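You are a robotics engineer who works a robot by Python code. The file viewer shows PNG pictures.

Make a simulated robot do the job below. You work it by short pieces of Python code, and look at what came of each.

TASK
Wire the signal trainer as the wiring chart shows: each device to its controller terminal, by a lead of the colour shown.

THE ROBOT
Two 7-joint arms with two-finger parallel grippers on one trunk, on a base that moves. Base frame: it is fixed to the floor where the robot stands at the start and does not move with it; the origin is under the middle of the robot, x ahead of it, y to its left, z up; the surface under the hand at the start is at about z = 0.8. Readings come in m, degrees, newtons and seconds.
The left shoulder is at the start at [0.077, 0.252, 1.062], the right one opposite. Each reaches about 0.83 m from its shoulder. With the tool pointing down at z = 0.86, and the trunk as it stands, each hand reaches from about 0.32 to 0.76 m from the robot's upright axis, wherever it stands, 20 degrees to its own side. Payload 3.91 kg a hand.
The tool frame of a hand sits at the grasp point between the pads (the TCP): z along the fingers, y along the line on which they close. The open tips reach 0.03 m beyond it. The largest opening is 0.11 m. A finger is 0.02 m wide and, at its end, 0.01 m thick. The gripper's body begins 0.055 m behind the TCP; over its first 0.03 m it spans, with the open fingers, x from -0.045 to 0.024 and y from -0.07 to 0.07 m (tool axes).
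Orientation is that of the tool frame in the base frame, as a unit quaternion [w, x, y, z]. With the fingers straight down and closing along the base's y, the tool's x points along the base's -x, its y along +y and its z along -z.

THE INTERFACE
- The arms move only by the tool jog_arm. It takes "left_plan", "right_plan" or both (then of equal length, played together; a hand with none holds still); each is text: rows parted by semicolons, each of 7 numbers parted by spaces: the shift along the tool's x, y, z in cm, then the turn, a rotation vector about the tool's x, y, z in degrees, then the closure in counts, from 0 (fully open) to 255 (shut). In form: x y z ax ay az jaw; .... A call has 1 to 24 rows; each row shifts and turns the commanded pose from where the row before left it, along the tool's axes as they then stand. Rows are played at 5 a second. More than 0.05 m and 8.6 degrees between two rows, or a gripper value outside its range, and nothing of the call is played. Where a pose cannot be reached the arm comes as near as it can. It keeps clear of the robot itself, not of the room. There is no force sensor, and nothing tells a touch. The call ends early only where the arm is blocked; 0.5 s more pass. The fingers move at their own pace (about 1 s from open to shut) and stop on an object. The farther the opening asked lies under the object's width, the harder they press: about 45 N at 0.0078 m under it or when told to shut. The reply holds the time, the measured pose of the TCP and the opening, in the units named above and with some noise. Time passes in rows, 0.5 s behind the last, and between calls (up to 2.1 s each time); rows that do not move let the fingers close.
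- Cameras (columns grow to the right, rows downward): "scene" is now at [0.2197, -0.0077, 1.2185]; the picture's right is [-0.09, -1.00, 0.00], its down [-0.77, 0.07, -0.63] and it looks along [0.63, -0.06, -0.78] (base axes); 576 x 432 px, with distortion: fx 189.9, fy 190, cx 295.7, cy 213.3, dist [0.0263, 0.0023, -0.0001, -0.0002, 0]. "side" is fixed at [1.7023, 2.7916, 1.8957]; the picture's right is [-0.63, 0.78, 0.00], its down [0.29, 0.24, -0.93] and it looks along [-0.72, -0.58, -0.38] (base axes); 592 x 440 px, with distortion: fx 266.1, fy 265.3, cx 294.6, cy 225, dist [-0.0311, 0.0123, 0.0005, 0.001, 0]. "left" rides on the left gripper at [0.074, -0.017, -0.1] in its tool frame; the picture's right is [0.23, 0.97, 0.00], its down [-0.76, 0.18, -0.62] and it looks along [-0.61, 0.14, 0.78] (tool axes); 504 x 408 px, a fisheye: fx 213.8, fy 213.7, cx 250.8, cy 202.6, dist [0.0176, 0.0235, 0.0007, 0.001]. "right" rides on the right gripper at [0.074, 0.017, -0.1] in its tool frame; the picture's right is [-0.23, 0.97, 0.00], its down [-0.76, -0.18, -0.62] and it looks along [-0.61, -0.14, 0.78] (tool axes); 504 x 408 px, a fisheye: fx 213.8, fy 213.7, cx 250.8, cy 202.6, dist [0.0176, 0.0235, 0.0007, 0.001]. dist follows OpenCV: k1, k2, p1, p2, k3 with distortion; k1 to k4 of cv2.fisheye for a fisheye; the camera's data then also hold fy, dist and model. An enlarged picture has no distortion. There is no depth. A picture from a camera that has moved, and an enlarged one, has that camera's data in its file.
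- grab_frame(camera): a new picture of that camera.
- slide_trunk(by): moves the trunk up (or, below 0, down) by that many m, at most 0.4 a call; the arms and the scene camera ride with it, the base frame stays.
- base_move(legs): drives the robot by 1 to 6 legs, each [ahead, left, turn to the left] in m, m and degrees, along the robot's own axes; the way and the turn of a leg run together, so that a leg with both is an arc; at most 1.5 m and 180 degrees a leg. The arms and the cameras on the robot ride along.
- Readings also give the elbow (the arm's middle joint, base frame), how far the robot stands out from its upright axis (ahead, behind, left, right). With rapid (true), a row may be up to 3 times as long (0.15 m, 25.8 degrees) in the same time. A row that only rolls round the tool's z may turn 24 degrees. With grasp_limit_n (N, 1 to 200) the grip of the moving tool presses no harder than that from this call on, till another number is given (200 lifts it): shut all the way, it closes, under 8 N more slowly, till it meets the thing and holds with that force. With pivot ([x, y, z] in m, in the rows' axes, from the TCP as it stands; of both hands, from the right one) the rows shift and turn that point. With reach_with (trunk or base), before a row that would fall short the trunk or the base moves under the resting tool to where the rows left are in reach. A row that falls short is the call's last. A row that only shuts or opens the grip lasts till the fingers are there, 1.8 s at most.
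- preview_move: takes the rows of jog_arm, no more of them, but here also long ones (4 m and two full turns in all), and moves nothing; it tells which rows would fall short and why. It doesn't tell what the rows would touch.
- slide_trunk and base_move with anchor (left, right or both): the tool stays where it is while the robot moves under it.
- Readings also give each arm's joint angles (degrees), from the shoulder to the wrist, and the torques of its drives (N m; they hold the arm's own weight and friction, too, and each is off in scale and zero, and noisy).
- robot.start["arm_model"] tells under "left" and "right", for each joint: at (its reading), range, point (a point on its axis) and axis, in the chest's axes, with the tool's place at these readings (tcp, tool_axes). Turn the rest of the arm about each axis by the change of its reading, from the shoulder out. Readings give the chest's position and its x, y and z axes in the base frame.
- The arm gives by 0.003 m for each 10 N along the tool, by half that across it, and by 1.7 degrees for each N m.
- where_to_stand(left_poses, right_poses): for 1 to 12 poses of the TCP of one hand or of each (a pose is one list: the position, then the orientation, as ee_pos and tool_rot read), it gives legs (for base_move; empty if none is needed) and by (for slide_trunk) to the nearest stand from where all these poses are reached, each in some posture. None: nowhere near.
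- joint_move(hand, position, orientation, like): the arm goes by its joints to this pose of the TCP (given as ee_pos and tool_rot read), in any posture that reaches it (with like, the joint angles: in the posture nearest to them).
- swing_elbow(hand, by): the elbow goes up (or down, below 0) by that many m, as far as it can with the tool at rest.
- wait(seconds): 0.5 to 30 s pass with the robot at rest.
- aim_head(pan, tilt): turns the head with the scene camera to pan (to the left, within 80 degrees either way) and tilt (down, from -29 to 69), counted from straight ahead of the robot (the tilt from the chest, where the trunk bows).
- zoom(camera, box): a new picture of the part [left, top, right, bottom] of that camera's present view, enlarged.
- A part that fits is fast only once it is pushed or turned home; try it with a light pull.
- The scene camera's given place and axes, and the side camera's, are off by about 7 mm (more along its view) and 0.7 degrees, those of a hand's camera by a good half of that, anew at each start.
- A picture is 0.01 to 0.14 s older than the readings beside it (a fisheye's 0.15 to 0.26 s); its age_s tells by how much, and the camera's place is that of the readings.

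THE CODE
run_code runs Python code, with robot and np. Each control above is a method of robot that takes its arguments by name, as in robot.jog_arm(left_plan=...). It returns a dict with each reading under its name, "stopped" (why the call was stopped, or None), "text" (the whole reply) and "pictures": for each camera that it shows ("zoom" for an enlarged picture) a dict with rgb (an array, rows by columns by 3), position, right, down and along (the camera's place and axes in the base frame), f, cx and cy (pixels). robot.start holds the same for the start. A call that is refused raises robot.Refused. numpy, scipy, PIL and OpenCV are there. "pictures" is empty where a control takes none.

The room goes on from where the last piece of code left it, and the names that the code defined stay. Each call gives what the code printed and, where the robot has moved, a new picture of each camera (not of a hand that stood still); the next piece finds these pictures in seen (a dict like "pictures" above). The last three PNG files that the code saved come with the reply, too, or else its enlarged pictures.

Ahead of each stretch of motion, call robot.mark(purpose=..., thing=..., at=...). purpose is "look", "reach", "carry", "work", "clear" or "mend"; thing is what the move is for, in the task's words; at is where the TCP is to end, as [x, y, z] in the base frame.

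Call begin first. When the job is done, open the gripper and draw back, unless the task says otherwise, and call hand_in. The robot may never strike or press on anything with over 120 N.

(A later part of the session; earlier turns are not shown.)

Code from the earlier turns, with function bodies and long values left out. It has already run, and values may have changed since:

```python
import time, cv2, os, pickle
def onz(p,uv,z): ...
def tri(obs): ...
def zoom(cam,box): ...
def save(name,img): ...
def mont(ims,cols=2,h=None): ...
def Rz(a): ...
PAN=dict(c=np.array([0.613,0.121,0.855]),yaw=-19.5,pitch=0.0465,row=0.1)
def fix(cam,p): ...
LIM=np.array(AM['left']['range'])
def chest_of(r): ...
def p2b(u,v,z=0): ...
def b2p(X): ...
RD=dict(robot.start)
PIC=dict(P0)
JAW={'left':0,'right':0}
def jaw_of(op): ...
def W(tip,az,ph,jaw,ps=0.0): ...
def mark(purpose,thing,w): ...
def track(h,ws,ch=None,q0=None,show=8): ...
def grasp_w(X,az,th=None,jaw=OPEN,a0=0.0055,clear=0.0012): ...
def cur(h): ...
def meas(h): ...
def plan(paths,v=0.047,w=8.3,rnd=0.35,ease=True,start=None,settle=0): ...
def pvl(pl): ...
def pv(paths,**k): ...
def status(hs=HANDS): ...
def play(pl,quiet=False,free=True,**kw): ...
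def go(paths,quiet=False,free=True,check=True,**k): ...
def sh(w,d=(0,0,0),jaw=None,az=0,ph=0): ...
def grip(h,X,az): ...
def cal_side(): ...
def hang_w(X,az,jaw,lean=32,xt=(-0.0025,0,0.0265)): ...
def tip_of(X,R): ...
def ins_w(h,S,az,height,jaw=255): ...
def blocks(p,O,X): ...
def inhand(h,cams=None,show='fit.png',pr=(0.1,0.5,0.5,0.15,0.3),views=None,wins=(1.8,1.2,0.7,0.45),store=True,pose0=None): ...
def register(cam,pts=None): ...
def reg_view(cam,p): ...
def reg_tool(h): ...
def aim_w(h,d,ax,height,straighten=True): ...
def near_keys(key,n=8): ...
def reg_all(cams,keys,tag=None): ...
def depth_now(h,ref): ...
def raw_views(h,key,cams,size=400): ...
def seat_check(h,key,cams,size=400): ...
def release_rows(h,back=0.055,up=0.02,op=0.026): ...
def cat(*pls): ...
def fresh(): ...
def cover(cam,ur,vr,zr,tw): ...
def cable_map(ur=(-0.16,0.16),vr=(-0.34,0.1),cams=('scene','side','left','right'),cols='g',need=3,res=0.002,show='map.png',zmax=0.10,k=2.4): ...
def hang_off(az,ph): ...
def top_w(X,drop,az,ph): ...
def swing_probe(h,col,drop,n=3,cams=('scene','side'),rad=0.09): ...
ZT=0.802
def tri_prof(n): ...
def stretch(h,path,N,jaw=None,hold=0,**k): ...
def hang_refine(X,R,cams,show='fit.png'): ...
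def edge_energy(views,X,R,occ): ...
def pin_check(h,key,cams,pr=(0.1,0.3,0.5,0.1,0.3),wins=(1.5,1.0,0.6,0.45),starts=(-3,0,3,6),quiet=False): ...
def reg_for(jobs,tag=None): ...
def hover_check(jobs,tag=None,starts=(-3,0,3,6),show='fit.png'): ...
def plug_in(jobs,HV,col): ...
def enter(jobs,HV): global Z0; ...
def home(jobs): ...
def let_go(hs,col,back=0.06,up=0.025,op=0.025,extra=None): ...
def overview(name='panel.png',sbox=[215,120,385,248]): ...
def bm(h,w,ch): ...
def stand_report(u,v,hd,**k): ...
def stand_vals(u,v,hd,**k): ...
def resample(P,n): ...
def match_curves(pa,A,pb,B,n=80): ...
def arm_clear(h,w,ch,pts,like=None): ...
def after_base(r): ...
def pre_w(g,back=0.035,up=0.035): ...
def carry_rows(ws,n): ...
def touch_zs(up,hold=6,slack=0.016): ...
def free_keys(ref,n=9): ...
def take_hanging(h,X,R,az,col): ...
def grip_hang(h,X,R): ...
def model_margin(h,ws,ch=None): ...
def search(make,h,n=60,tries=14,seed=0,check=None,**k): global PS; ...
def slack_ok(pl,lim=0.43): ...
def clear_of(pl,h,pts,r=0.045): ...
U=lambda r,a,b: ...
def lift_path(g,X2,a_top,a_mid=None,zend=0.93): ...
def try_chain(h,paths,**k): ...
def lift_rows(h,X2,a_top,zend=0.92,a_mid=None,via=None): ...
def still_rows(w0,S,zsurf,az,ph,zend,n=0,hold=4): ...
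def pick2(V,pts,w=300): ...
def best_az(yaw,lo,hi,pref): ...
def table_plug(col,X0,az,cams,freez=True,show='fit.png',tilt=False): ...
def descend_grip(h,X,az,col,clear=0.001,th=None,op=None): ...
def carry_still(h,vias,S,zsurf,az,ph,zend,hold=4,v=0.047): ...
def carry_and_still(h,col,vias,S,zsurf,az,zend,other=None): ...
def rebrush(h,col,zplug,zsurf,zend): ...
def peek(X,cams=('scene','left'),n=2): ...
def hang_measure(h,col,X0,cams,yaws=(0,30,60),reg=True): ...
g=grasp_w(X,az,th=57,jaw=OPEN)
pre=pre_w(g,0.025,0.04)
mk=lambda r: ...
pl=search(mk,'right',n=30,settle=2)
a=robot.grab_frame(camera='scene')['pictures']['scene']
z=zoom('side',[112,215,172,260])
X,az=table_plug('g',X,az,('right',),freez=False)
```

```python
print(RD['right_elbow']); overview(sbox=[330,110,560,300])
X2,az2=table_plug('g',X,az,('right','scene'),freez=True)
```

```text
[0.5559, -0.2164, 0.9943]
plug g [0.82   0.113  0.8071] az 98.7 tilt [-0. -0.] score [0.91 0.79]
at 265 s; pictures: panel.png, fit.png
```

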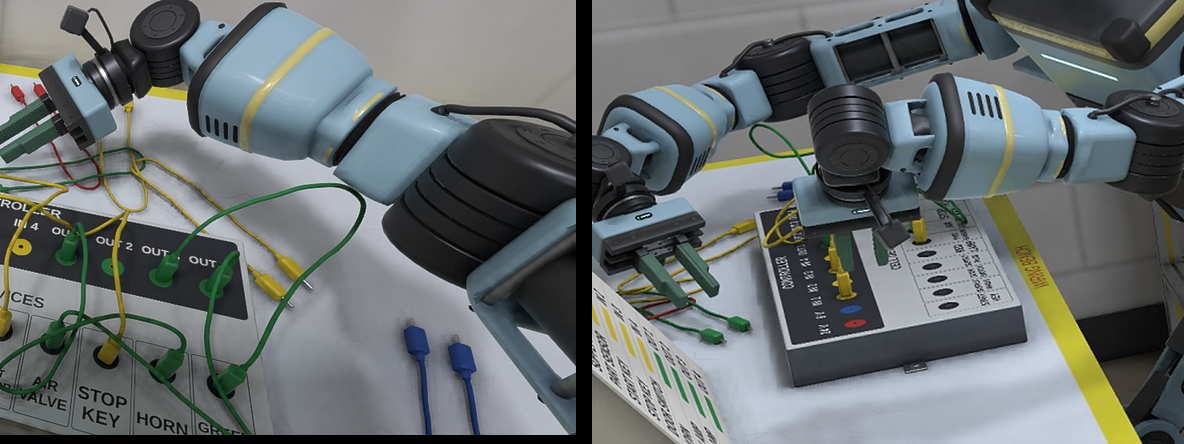

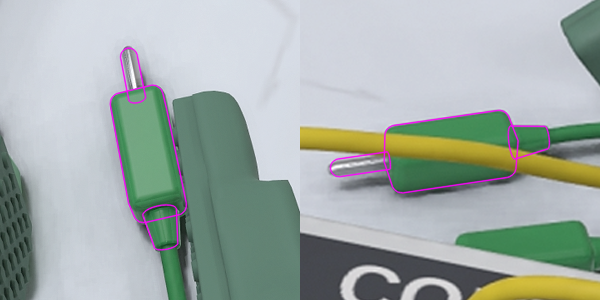

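```python
X=np.array([X2[0],X2[1],0.8075]); az=az2
ok=descend_grip('right',X,az,'g',th=57,clear=0.0014)
if ok: ims,_,_=inhand('right',cams=('right',))
overview(sbox=[270,110,500,282])
```

```text
miss [ 2.   1.8 -2.3] q [106.  23. -81.  48. 134. -70.  93.] elbow [0.5612, -0.1757, 0.9776]
not closing
at 266 s; pictures: scene, right, side, panel.png
```

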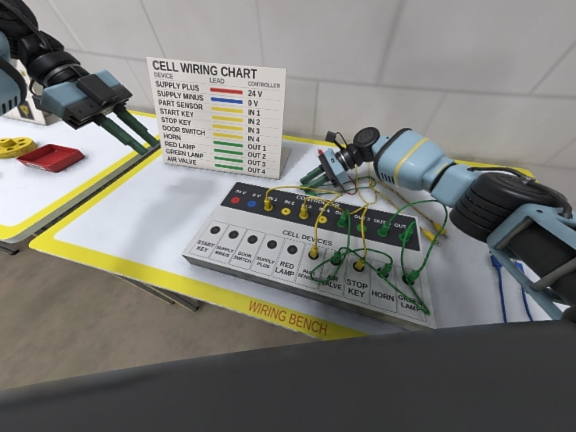

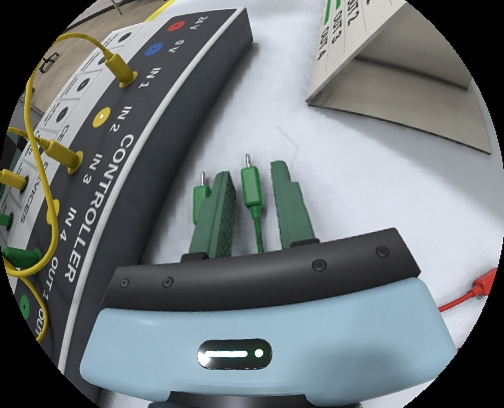

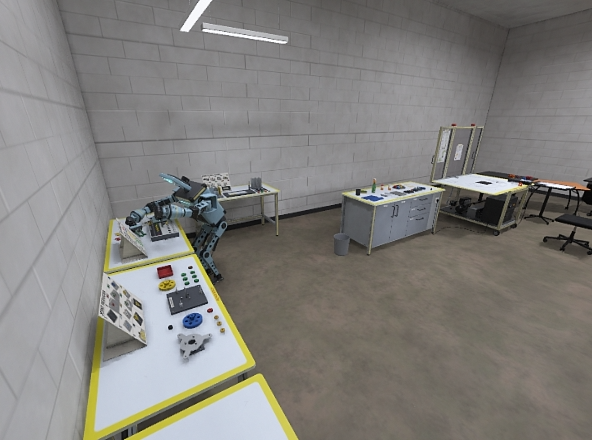

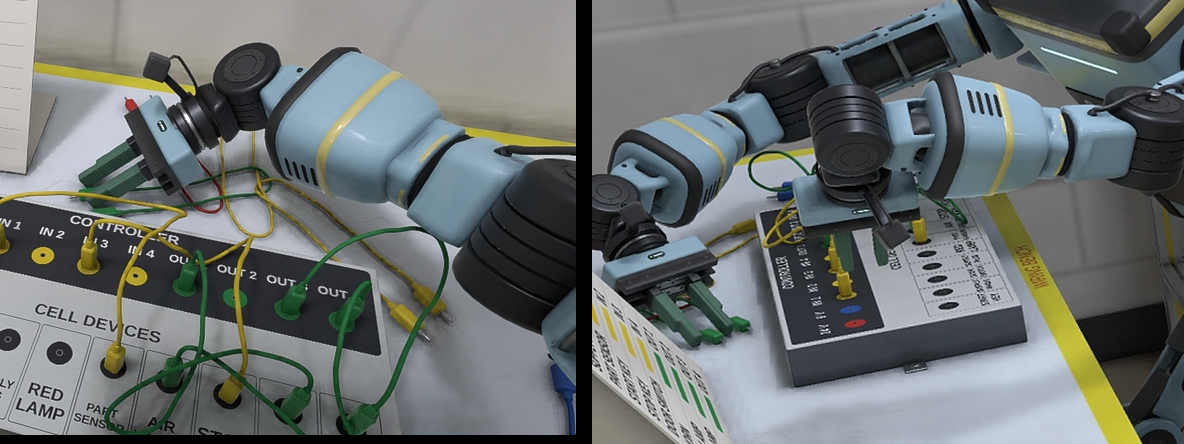

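```python
fresh(); g=grasp_w(X,az,th=57,jaw=JAW['right'],clear=0.0014); print((meas('right')-g)[:6]*[1e3,1e3,1e3,1,1,1], RD['chest position'])
Xn,azn=table_plug('g',X,az,('right','scene'),freez=True)
```

```text
[ 2.0458  1.8359 -2.2923 -0.2523  0.0418 -0.1931] [0.2266, 0.1666, 1.074]
plug g [0.8206 0.113  0.8066] az 99.0 tilt [ 0. -0.] score [0.94 0.79]
at 266 s; pictures: fit.png
```

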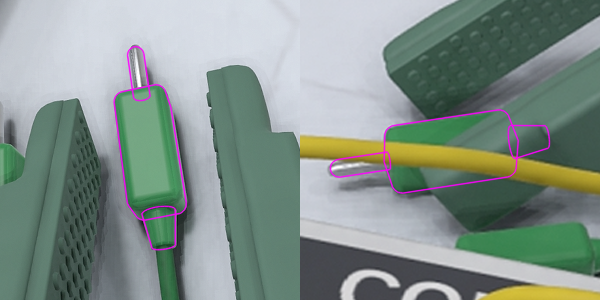

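```python
X=np.array([Xn[0],Xn[1],0.807]); az=azn; g=grasp_w(X,az,th=57,jaw=JAW['right'],clear=0.0014)
play({'right':np.array([g])},quiet=True); print((meas('right')-g)[:3]*1e3)
grip('right',X,az); ims,_,_=inhand('right',cams=('right',))
```

```text
[-0.7835 -0.5697  1.1906]
grip right 0.0119 plug in tool [-6.6  0.  28.7] angle 33.0
in hand right [-6.28 -0.31 29.13] angle 35.0 change [ 0.5   0.06 -0.31  1.98 -0.86] [[70, 13, 42]] err 0.15
at 268 s; pictures: scene, right, side, fit.png
```

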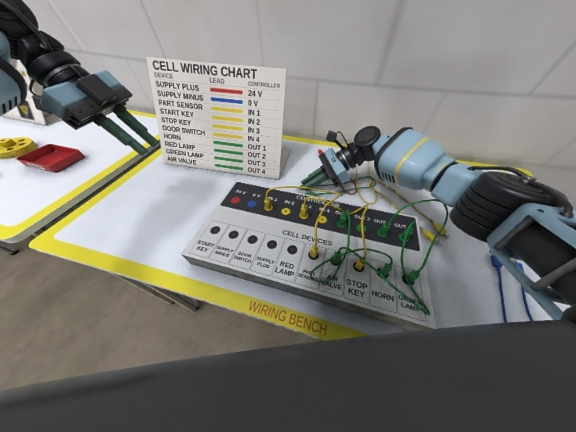

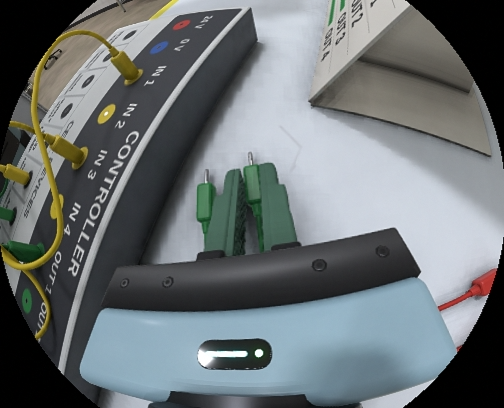

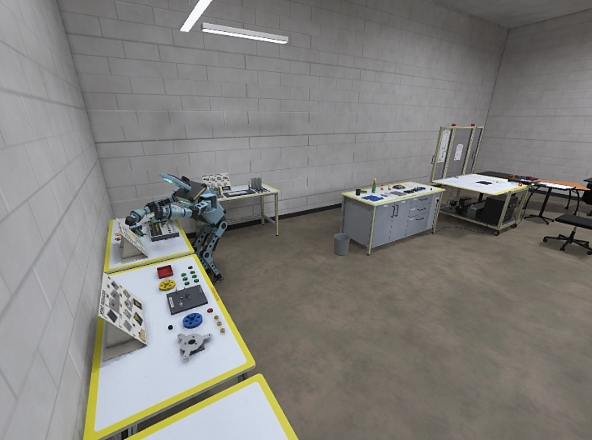

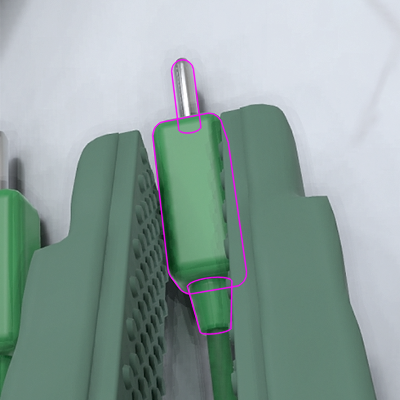

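```python
DROP=0.445; g=cur('right')
for Hh in [(0.785,0.11),(0.79,0.15),(0.80,0.17)]:
  for at in (60,75,90):
    wt=top_w([Hh[0],Hh[1],ZT+0.028],DROP,at,78)
    paths=[sh(g,[-0.003,0.015,0.04],255),W([0.795,0.19,0.96],(g[3]*2+at)/3-8,66,255),W([0.80,0.21,1.10],(g[3]+2*at)/3-6,74,255),sh(wt,[0,0,-0.05])]
    t,p=try_chain('right',paths,v=0.045); print(Hh,at,len(p['right']),wt[:3],t[:150],model_margin('right',p['right']), bm('right',sh(wt,[0,0,0.15]),chest_of(RD)))
```

```text
(0.785, 0.11) 60 11 [0.8145 0.1611 1.275 ] every row is in reach 11.661769104245536 26
(0.785, 0.11) 75 11 [0.8003 0.167  1.275 ] every row is in reach 22.68509284536077 6
(0.785, 0.11) 90 11 [0.785 0.169 1.275] every row is in reach 21.357278875675433 -99
(0.79, 0.15) 60 11 [0.8195 0.2011 1.275 ] every row is in reach 11.127956198589857 23
(0.79, 0.15) 75 11 [0.8053 0.207  1.275 ] every row is in reach 22.629778226900726 -99
(0.79, 0.15) 90 11 [0.79  0.209 1.275] every row is in reach 20.123948303282248 -99
(0.8, 0.17) 60 11 [0.8295 0.2211 1.275 ] every row is in reach 10.368371729192518 16
(0.8, 0.17) 75 11 [0.8153 0.227  1.275 ] every row is in reach 22.34613353468029 -99
(0.8, 0.17) 90 11 [0.8   0.229 1.275] every row is in reach 23.35535825502143 -99
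at 268 s; pictures: scene, side
```

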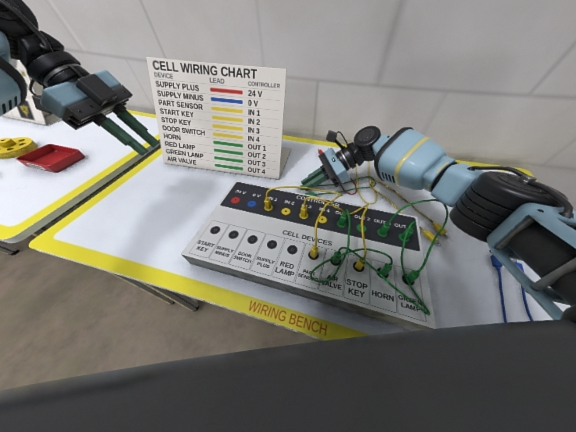

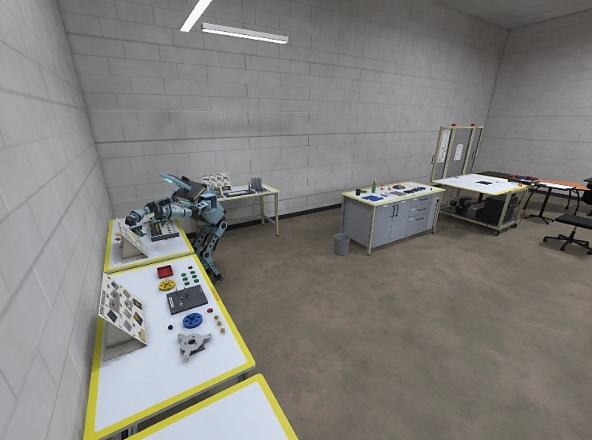

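```python
Hh=(0.785,0.115); at=66; wt=top_w([Hh[0],Hh[1],ZT+0.028],DROP,at,78)
paths=[sh(g,[-0.003,0.015,0.04],255),W([0.795,0.19,0.96],82,66,255),W([0.805,0.21,1.10],72,74,255),sh(wt,[0,0,-0.045])]
mark('carry','green lead',sh(wt,[0,0,0.13])); go({'right':paths},v=0.036,settle=1)
a=zoom('scene',[260,60,460,260]); b=zoom('side',[100,165,190,260]); save('panel.png',mont([a['rgb'],b['rgb']]))
```

```text
right tip [0.8092 0.1695 1.2294] ang [65.94 77.75 -0.1 ] open 0.0119 q [143, 36, -84, 84, 128, -33, 159] elbow z 1.1682
t 270.9 chest [0.2265, 0.1665, 1.0745] base [0.1669, 0.164, 2.6]
right miss mm [ 0.2  0.6 -0.6] deg [-0.06 -0.25 -0.1 ] off [-0.7  0.3  1.2]
at 273 s; pictures: scene, right, side, panel.png
```

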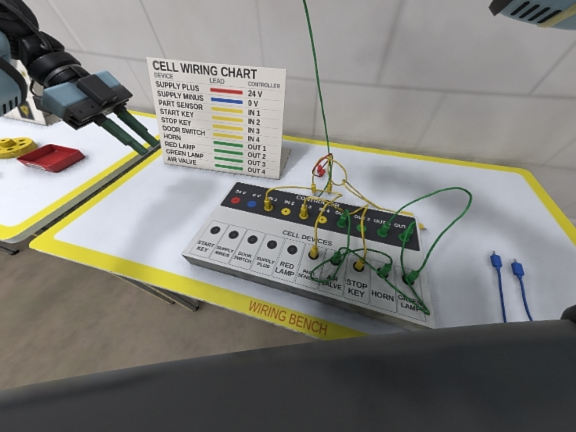

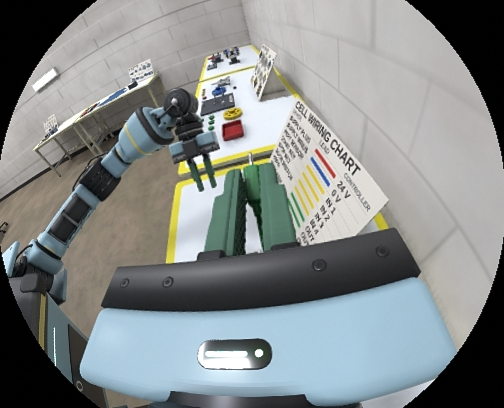

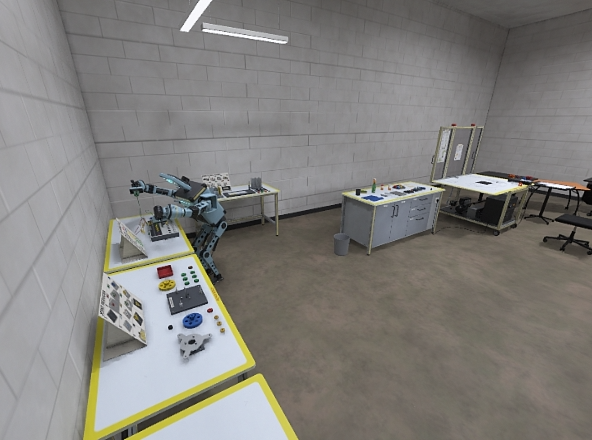

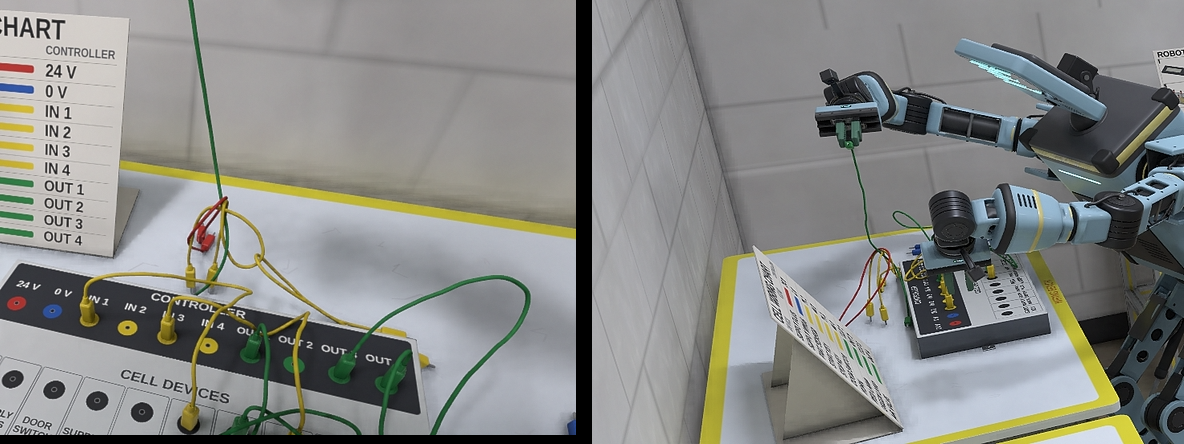

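```python
a=zoom('scene',[282,140,378,212]); save('a.png',cv2.resize(a['rgb'],None,fx=2,fy=2,interpolation=cv2.INTER_CUBIC)); A1=fix('scene',a)
b=zoom('side',[124,208,180,250]); save('b.png',cv2.resize(b['rgb'],None,fx=2,fy=2,interpolation=cv2.INTER_CUBIC)); B1=fix('side',b)
print(PIC['left']['rgb'].shape); save('c.png',PIC['left']['rgb'])
```

```text
(408, 504, 3)
at 273 s; pictures: a.png, b.png, c.png
```

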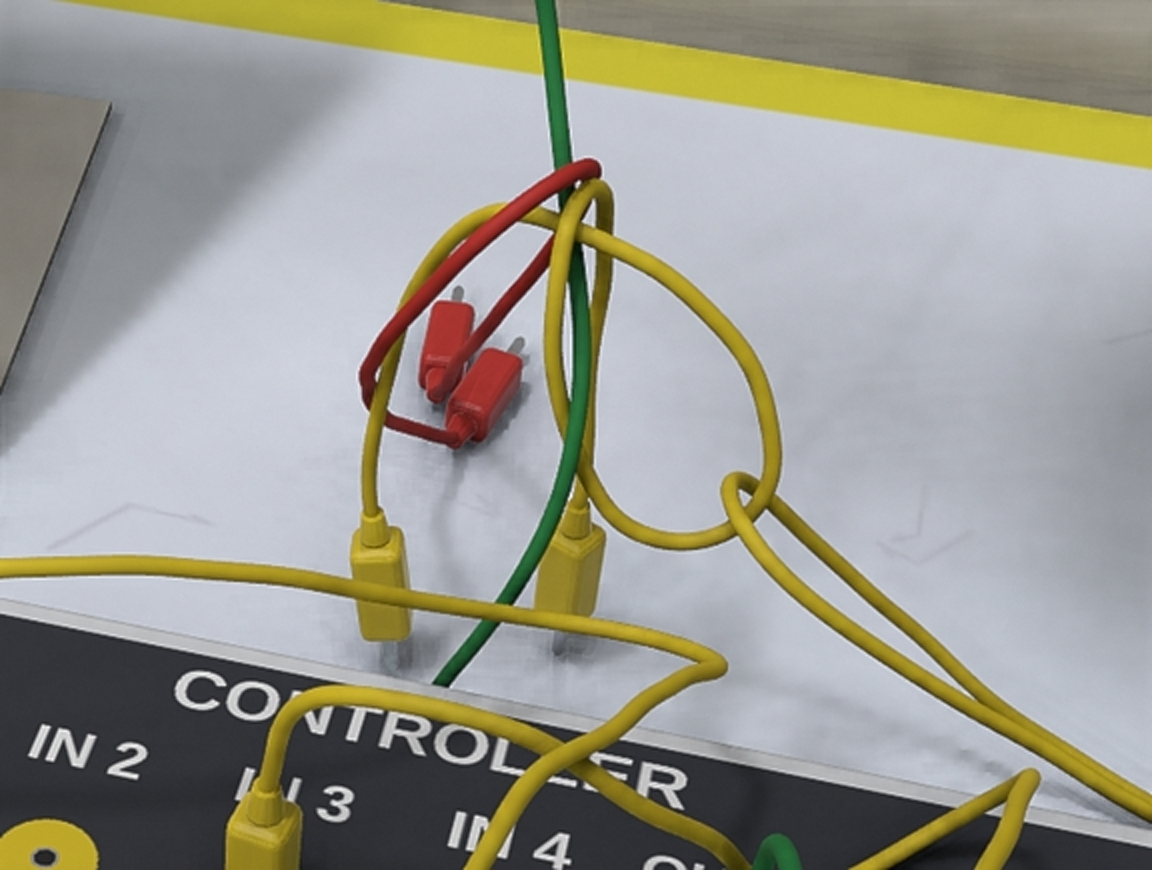

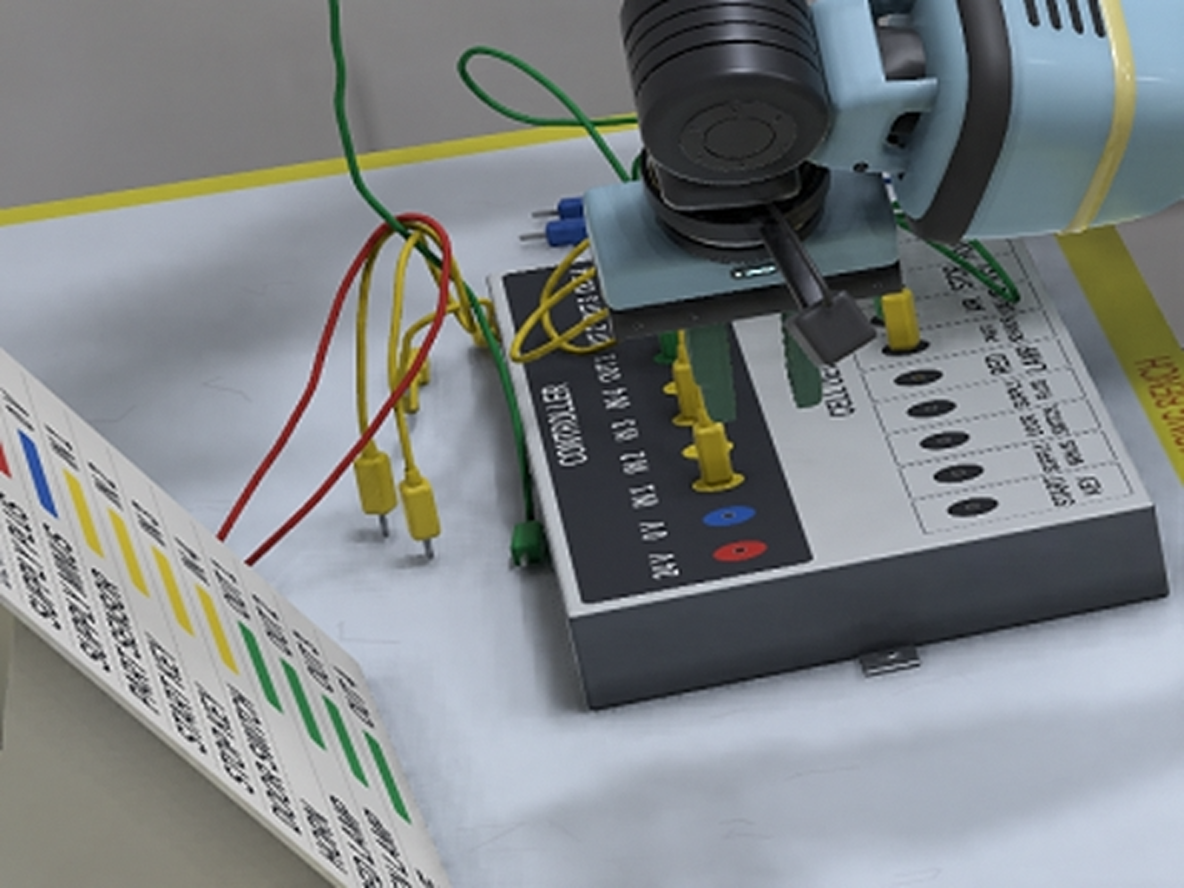

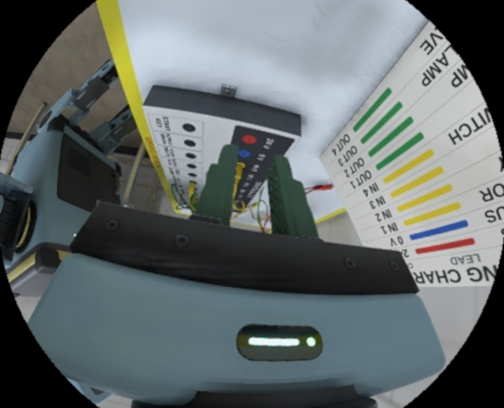

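```python
def T2(a,b,A=None,B=None): 
    return tri([(A or A1,np.array(a)/2.),(B or B1,np.array(b)/2.)])
for n,a,b in [('yellow L',(380,590),(420,510)),('yellow R',(570,570),(375,482)),('pinL',(388,665),(428,558)),('pinR',(562,650),(384,535)),('red top',(590,165),(420,215)),('green kink',(555,110),(355,185)),('YB hook',(735,480),(490,305))]:
    print(n,T2(a,b))
for n,a in [('red L',(447,345)),('red R',(485,395))]: print(n,onz(A1,np.array(a)/2.,0.8075))
print('green B',onz(B1,np.array((527,545))/2.,0.8075))
print([b2p(np.array([x,y,0.8])) for x,y in [(0.782,0.1),(0.83,0.07)]])
z=zoom('left',[225,175,345,245]); save('c.png',cv2.resize(z['rgb'],None,fx=2,fy=2,interpolation=cv2.INTER_CUBIC))
z=zoom('scene',[370,190,460,260]); save('a.png',z['rgb'])
```

```text
yellow L (array([0.7892, 0.0889, 0.827 ]), [2.799027221372293e-06, 2.7990272211315757e-06])
yellow R (array([0.7904, 0.0415, 0.8293]), [0.0006058378597630583, 0.0006058378597629361])
pinL (array([0.7891, 0.0848, 0.8004]), [7.810669776449836e-06, 7.810669776469055e-06])
pinR (array([0.7911, 0.0393, 0.8007]), [0.0004961922620374022, 0.000496192262037522])
red top (array([0.7538, 0.0648, 0.9659]), [0.0037669024329734548, 0.0037669024329734474])
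green kink (array([0.7728, 0.065 , 0.9779]), [0.007289533318749093, 0.007289533318748838])
YB hook (array([0.724 , 0.0335, 0.9056]), [0.008418903803915634, 0.008418903803915962])
red L [[0.9109 0.053  0.8075]]
red R [[0.8877 0.0454 0.8075]]
green B [[0.7578 0.123  0.8075]]
[array([0.165 , 0.0318]), array([0.2202, 0.0194])]
at 273 s; pictures: c.png, a.png
```

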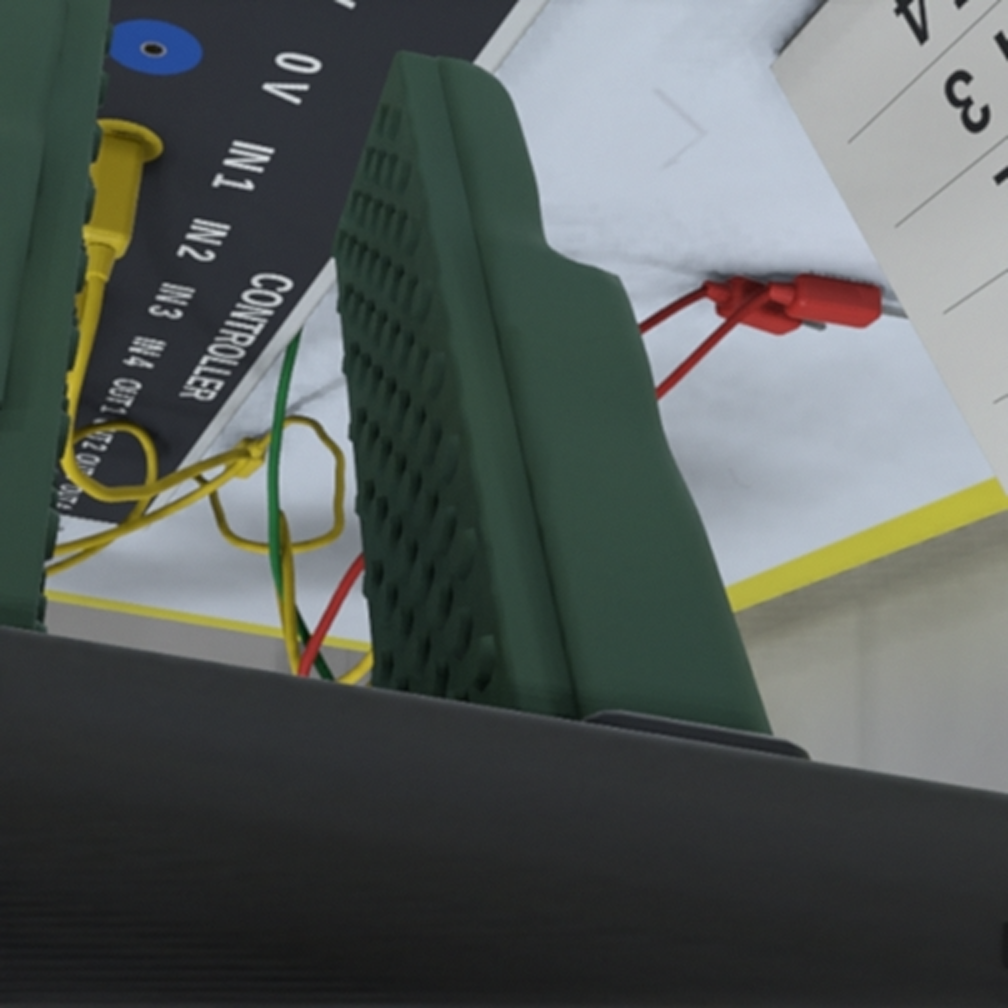

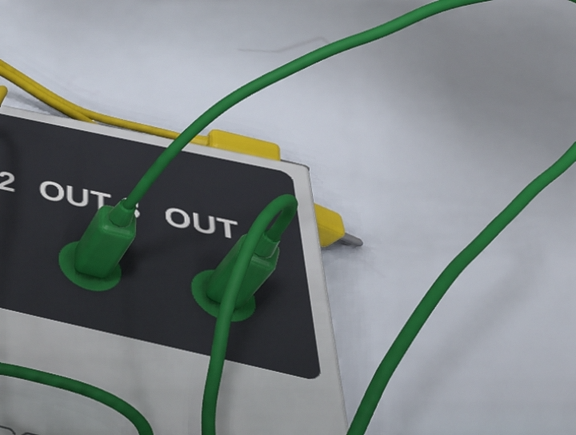

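```python
w1=top_w([0.835,0.115,ZT+0.028],DROP-0.02,52,78); w2=top_w([0.86,0.115,ZT+0.028],DROP+0.045,44,78)
print(pv({'right':[w1,w2]},v=0.02)); print(bm('right',w2,chest_of(RD)),bm('right',sh(w2,[0,0,0.12]),chest_of(RD)))
mark('mend','green lead: draw it out of the other leads',w2); go({'right':[w1,w2]},v=0.02,settle=2)
def tangle(sb=[282,120,398,207],db=[118,196,186,247]):
    global A1,B1
    a=zoom('scene',sb); save('a.png',cv2.resize(a['rgb'],None,fx=2,fy=2,interpolation=cv2.INTER_CUBIC)); A1=fix('scene',a)
    b=zoom('side',db); save('b.png',cv2.resize(b['rgb'],None,fx=2,fy=2,interpolation=cv2.INTER_CUBIC)); B1=fix('side',b)
tangle()
```

```text
every row is in reach
36 -99
right tip [0.9026 0.1549 1.3203] ang [43.97 78.01  0.13] open 0.0119 q [161, 20, -106, 59, 129, -30, 173] elbow z 1.2601
t 275.0 chest [0.2267, 0.1665, 1.0738] base [0.1669, 0.164, 2.6]
right miss mm [ 0.1 -1.1  0.3] deg [-0.03  0.01  0.13] off [-0.8  1.4  0.9]
at 276 s; pictures: scene, right, side, a.png, b.png
```

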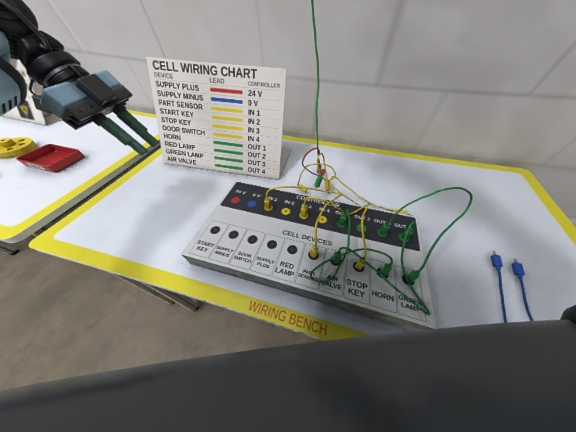

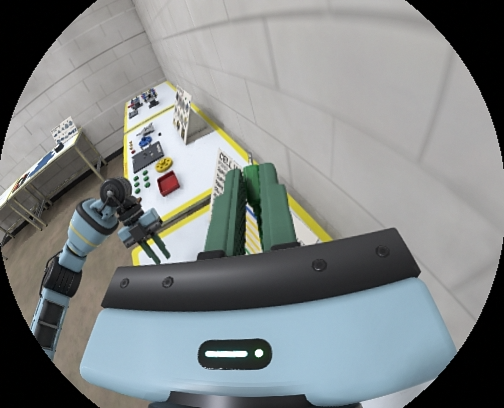

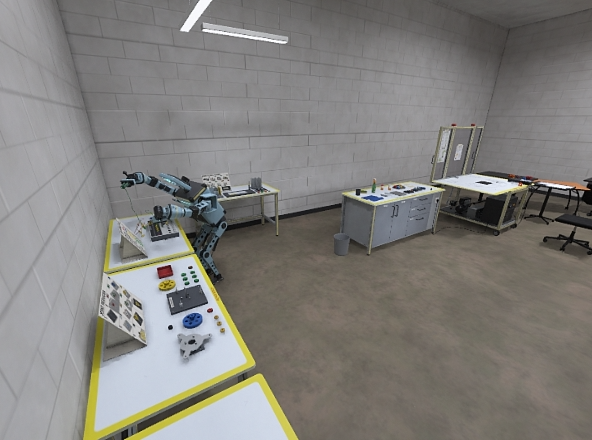

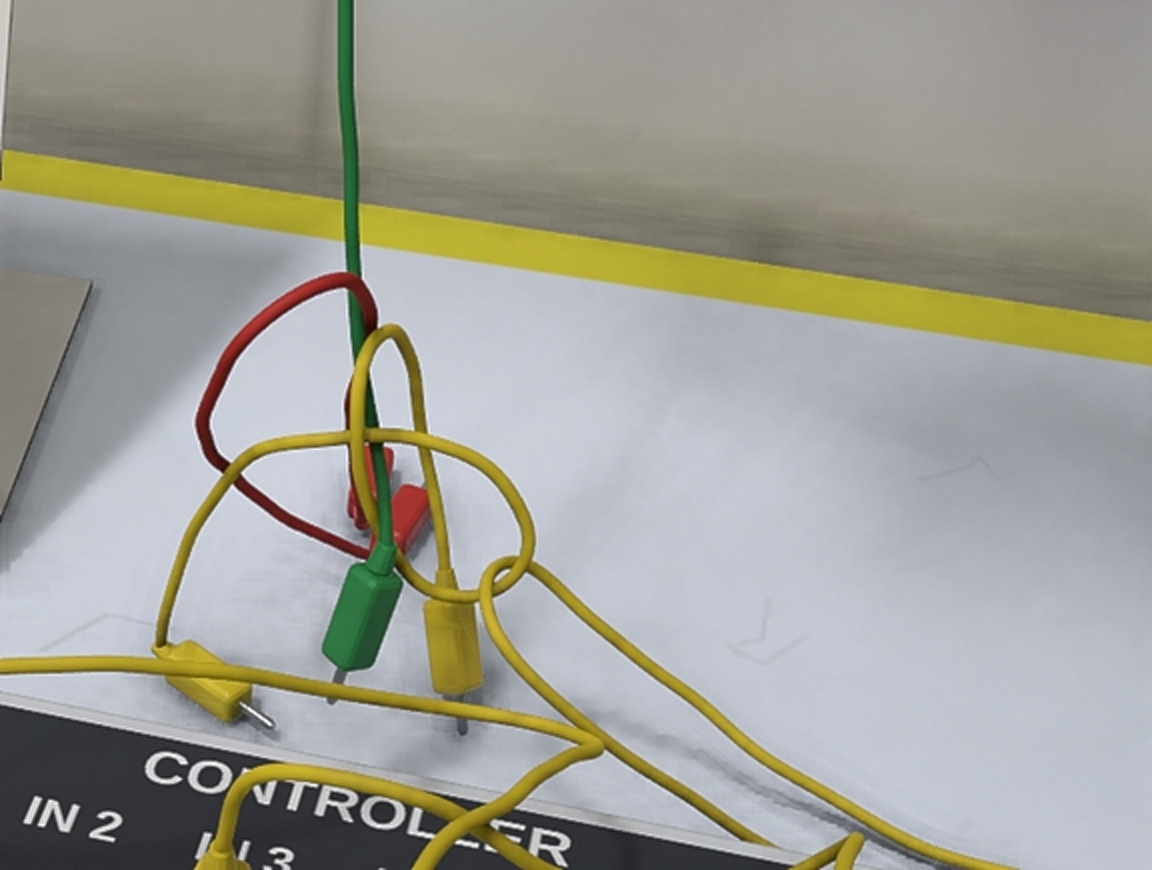

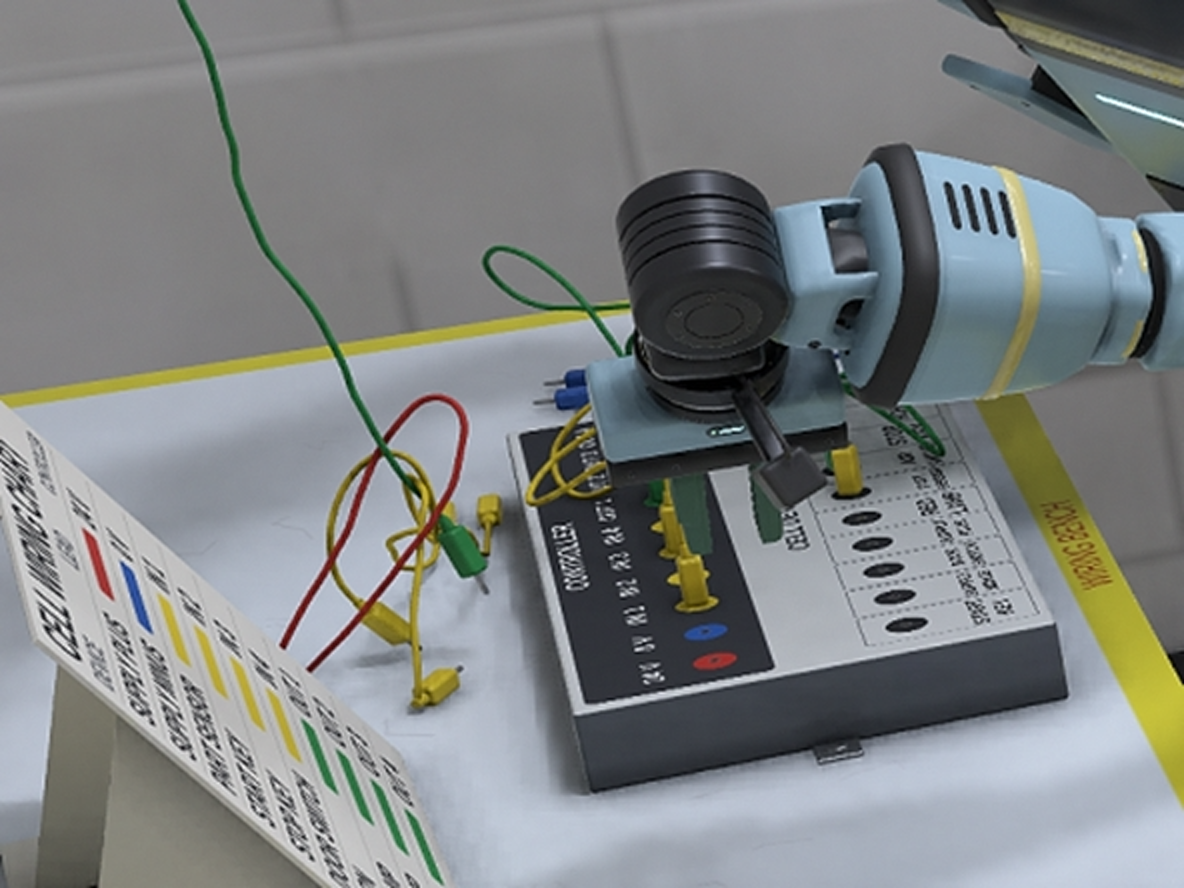

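```python
for n,a,b in [('green B',(362,615),(462,550)),('ring top',(378,435),(425,490)),('yellow L',(205,680),(438,688)),('yellow R',(452,645),(385,622))]: print(n,T2(a,b))
w2=top_w([0.85,0.105,ZT+0.028],DROP+0.135,42,88)
print(pv({'right':[w2]},v=0.016)); print(bm('right',w2,chest_of(RD)),LIM.T)
mark('mend','green lead: draw it out of the other leads',w2); go({'right':[w2]},v=0.016,settle=2)
tangle()
```

```text
green B (array([0.7718, 0.0815, 0.8687]), [0.0004928794323553251, 0.0004928794323552225])
ring top (array([0.7862, 0.0813, 0.9138]), [0.004263073492978733, 0.004263073492978595])
yellow L (array([0.8143, 0.1199, 0.8061]), [0.0008688016584310487, 0.000868801658431301])
yellow R (array([0.808 , 0.0439, 0.8238]), [0.000154012710371578, 0.00015401271037160377])
every row is in reach
31 [[ -66.  -23. -147.    2. -164. -115. -172.]
 [ 170.  147.  147.  144.  164.  115.  172.]]
right tip [0.8939 0.1459 1.4095] ang [42.18 88.19 -0.11] open 0.0119 q [165, 18, -104, 53, 131, -26, 173] elbow z 1.276
t 277.9 chest [0.2268, 0.1665, 1.0738] base [0.1669, 0.164, 2.6]
right miss mm [ 0.1  1.4 -0.5] deg [ 0.18  0.19 -0.11] off [-0.9  0.1  1.5]
at 281 s; pictures: scene, right, side, a.png, b.png
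```

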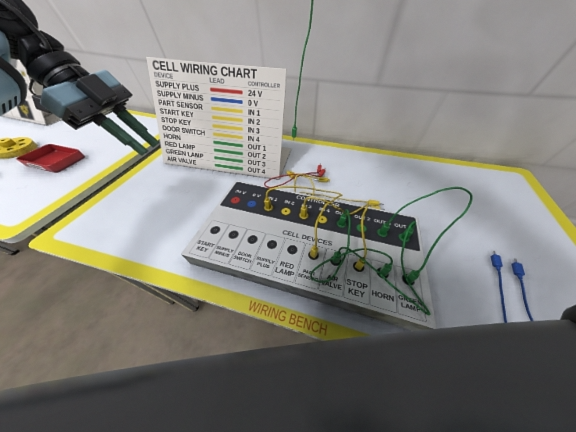

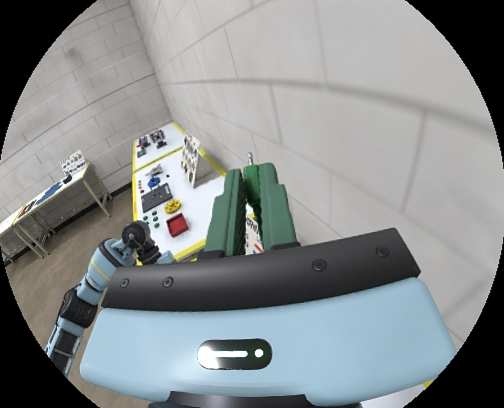

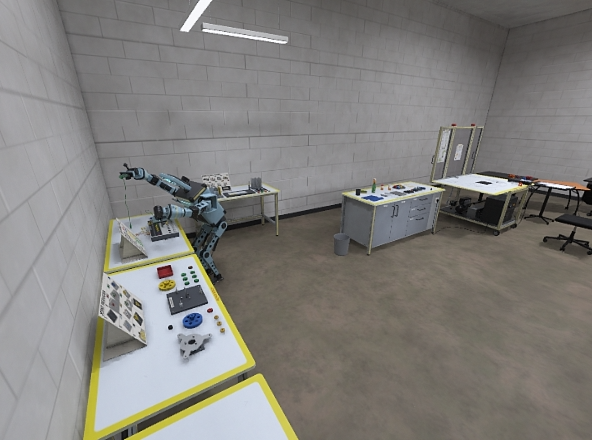

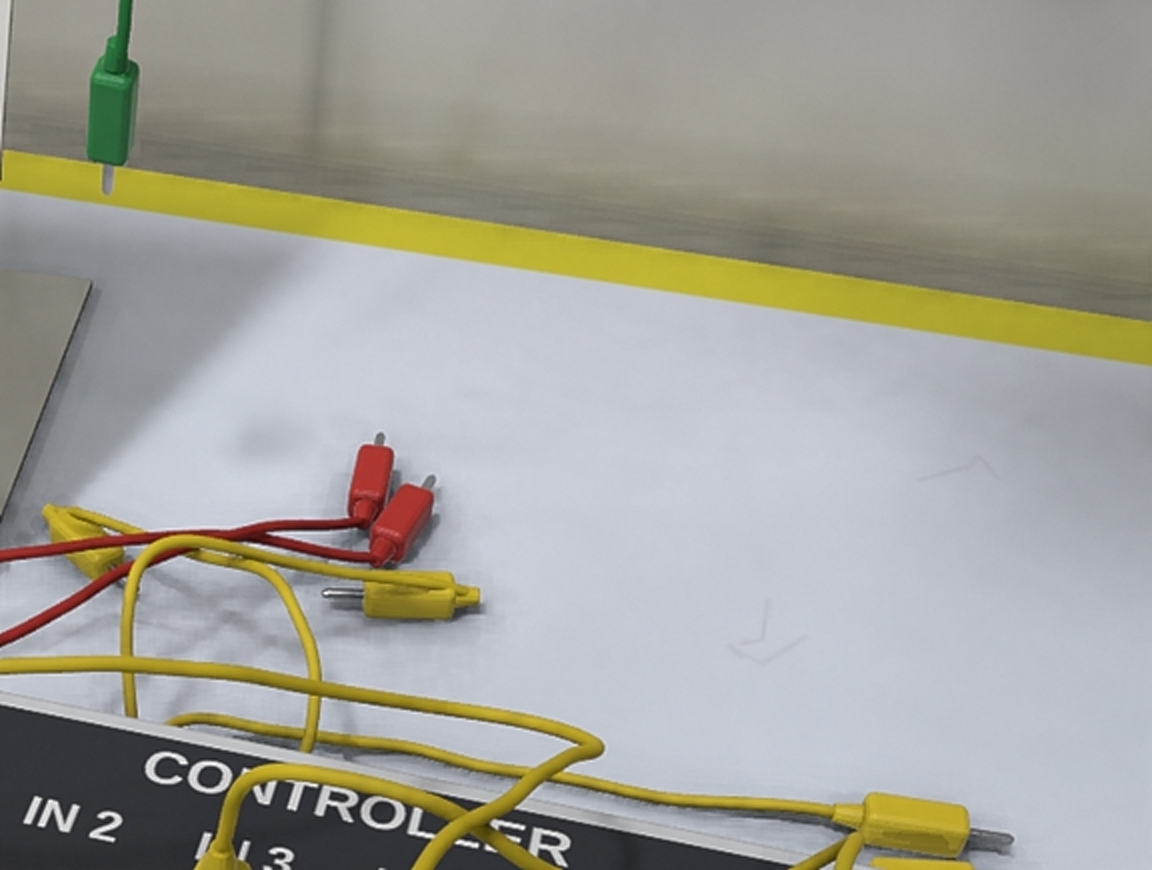

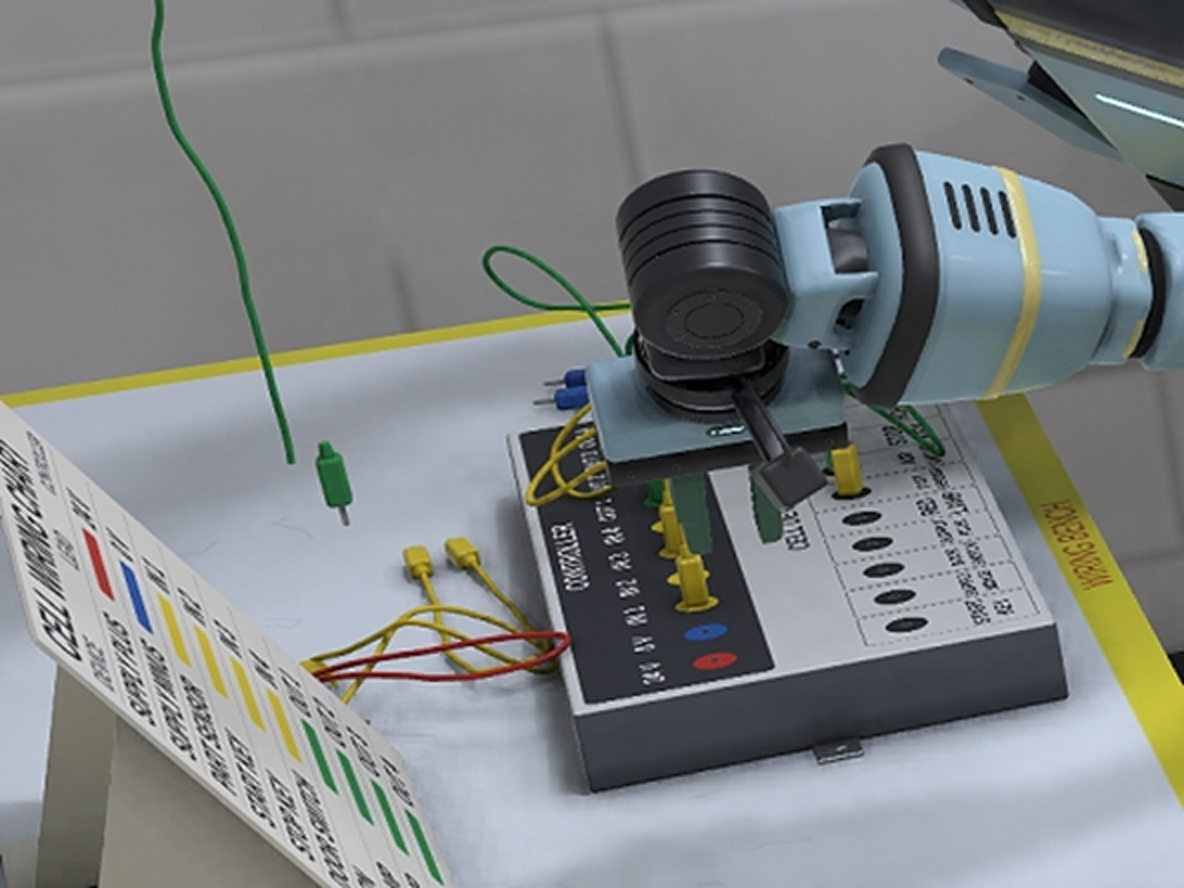

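```python
Hh=p2b(0.0,0.18); Hh[2]=PAN['z'] if 'z' in PAN else 0.8508; print(PAN,Hh)
def carry2(vias,S,zsurf,az,zend,wl,v=0.047):
    A,B=carry_still('right',vias,S,zsurf,az,78,zend,v=v); R=np.vstack([A,B]); L=plan({'left':wl},v=0.03)['left']
    n0=max(0,len(R)-len(L)-4); L=np.vstack([[cur('left')]*n0,L]) if n0 else L; L=np.vstack([L]+[[L[-1]]]*(len(R)-len(L)))
    return {'right':R,'left':L},len(A)
zend=0.945; wl=sh(hang_w(np.array([Hh[0],Hh[1],zend]),72,jaw_of(0.036)),0.085*(Rz(72)@np.array([1,0,0.])))
for at in (70,80,90):
    via=top_w([0.76,0.22,0.96],DROP,(42+at)/2,82)
    P2,nA=carry2([via],Hh,0.8508,at,zend,[wl]); print(at,len(P2['right']),nA,pvl(P2)[:200],model_margin('right',P2['right'][::2]))
print(P2['right'][:,:5].round(3))
```

```text
{'c': array([0.6158, 0.1248, 0.8508]), 'yaw': np.float64(-19.38533106465705), 'pitch': np.float64(0.04696500175506489), 'row': np.float64(0.09990358633570014)} [0.6755 0.2946 0.8508]
70 29 12 every row is in reach -1.9298201058624613
80 30 13 every row is in reach 1.0080565714414433
90 30 13 every row is in reach 1.3967188244005229
[[ 0.891  0.149  1.409 42.707 88.049]
 [ 0.884  0.157  1.409 44.298 87.636]
 [ 0.872  0.172  1.409 46.951 86.947]
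 [ 0.855  0.192  1.408 50.664 85.983]
 [ 0.833  0.217  1.407 55.447 84.744]
 [ 0.805  0.247  1.403 61.507 83.275]
 [ 0.773  0.278  1.393 68.427 81.772]
 [ 0.743  0.303  1.38  74.968 80.523]
 [ 0.719  0.322  1.365 80.378 79.604]
 [ 0.7    0.336  1.354 84.588 78.902]
 [ 0.686  0.346  1.345 87.594 78.401]
 [ 0.678  0.352  1.34  89.399 78.1  ]
 [ 0.676  0.354  1.339 90.    78.   ]
 [ 0.676  0.354  1.327 90.    78.   ]
 [ 0.676  0.354  1.316 90.    78.   ]
 [ 0.676  0.354  1.309 90.    78.   ]
 [ 0.676  0.354  1.309 90.    78.   ]
 [ 0.676  0.354  1.309 90.    78.   ]
 [ 0.676  0.354  1.309 90.    78.   ]
 [ 0.676  0.354  1.312 90.    78.   ]
 [ 0.676  0.354  1.316 90.    78.   ]
 [ 0.676  0.354  1.319 90.    78.   ]
 [ 0.676  0.354  1.322 90.    78.   ]
 [ 0.676  0.354  1.324 90.    78.   ]
 [ 0.676  0.354  1.328 90.    78.   ]
 [ 0.676  0.354  1.334 90.    78.   ]
 [ 0.676  0.354  1.353 90.    78.   ]
 [ 0.676  0.354  1.371 90.    78.   ]
 [ 0.676  0.354  1.39  90.    78.   ]
 [ 0.676  0.354  1.39  90.    78.   ]]
at 284 s; pictures: scene, side
```

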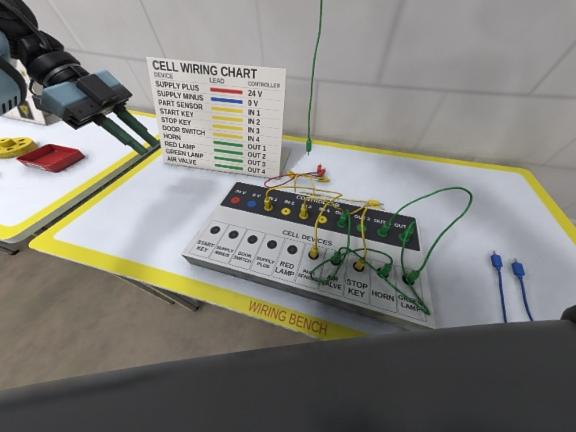

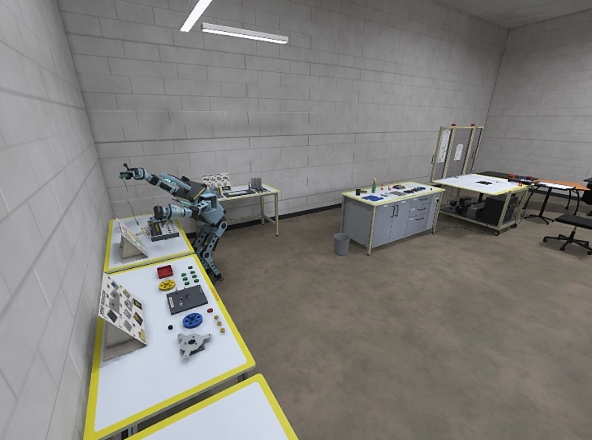

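```python
try: print(swing_probe('right','g',0.445,n=6))
except Exception as e: print(e)
print(meas('right'))
save('sw.png',zoom('scene',[260,100,360,175])['rgb'])
```

```text
hangs at [0.8557 0.1151 0.9401] expected [0.8502 0.1063 0.9645] drop 0.469 scatter mm [14.4 21.8 12.2  0.9 14.1 17.6 13.5  7.9 20.4 21.7  9.3  7.7]
[0.8557 0.1151 0.9401]
[  0.8939   0.1459   1.4095  42.1764  88.1869  -0.1142 255.    ]
at 292 s; pictures: sw.png
```

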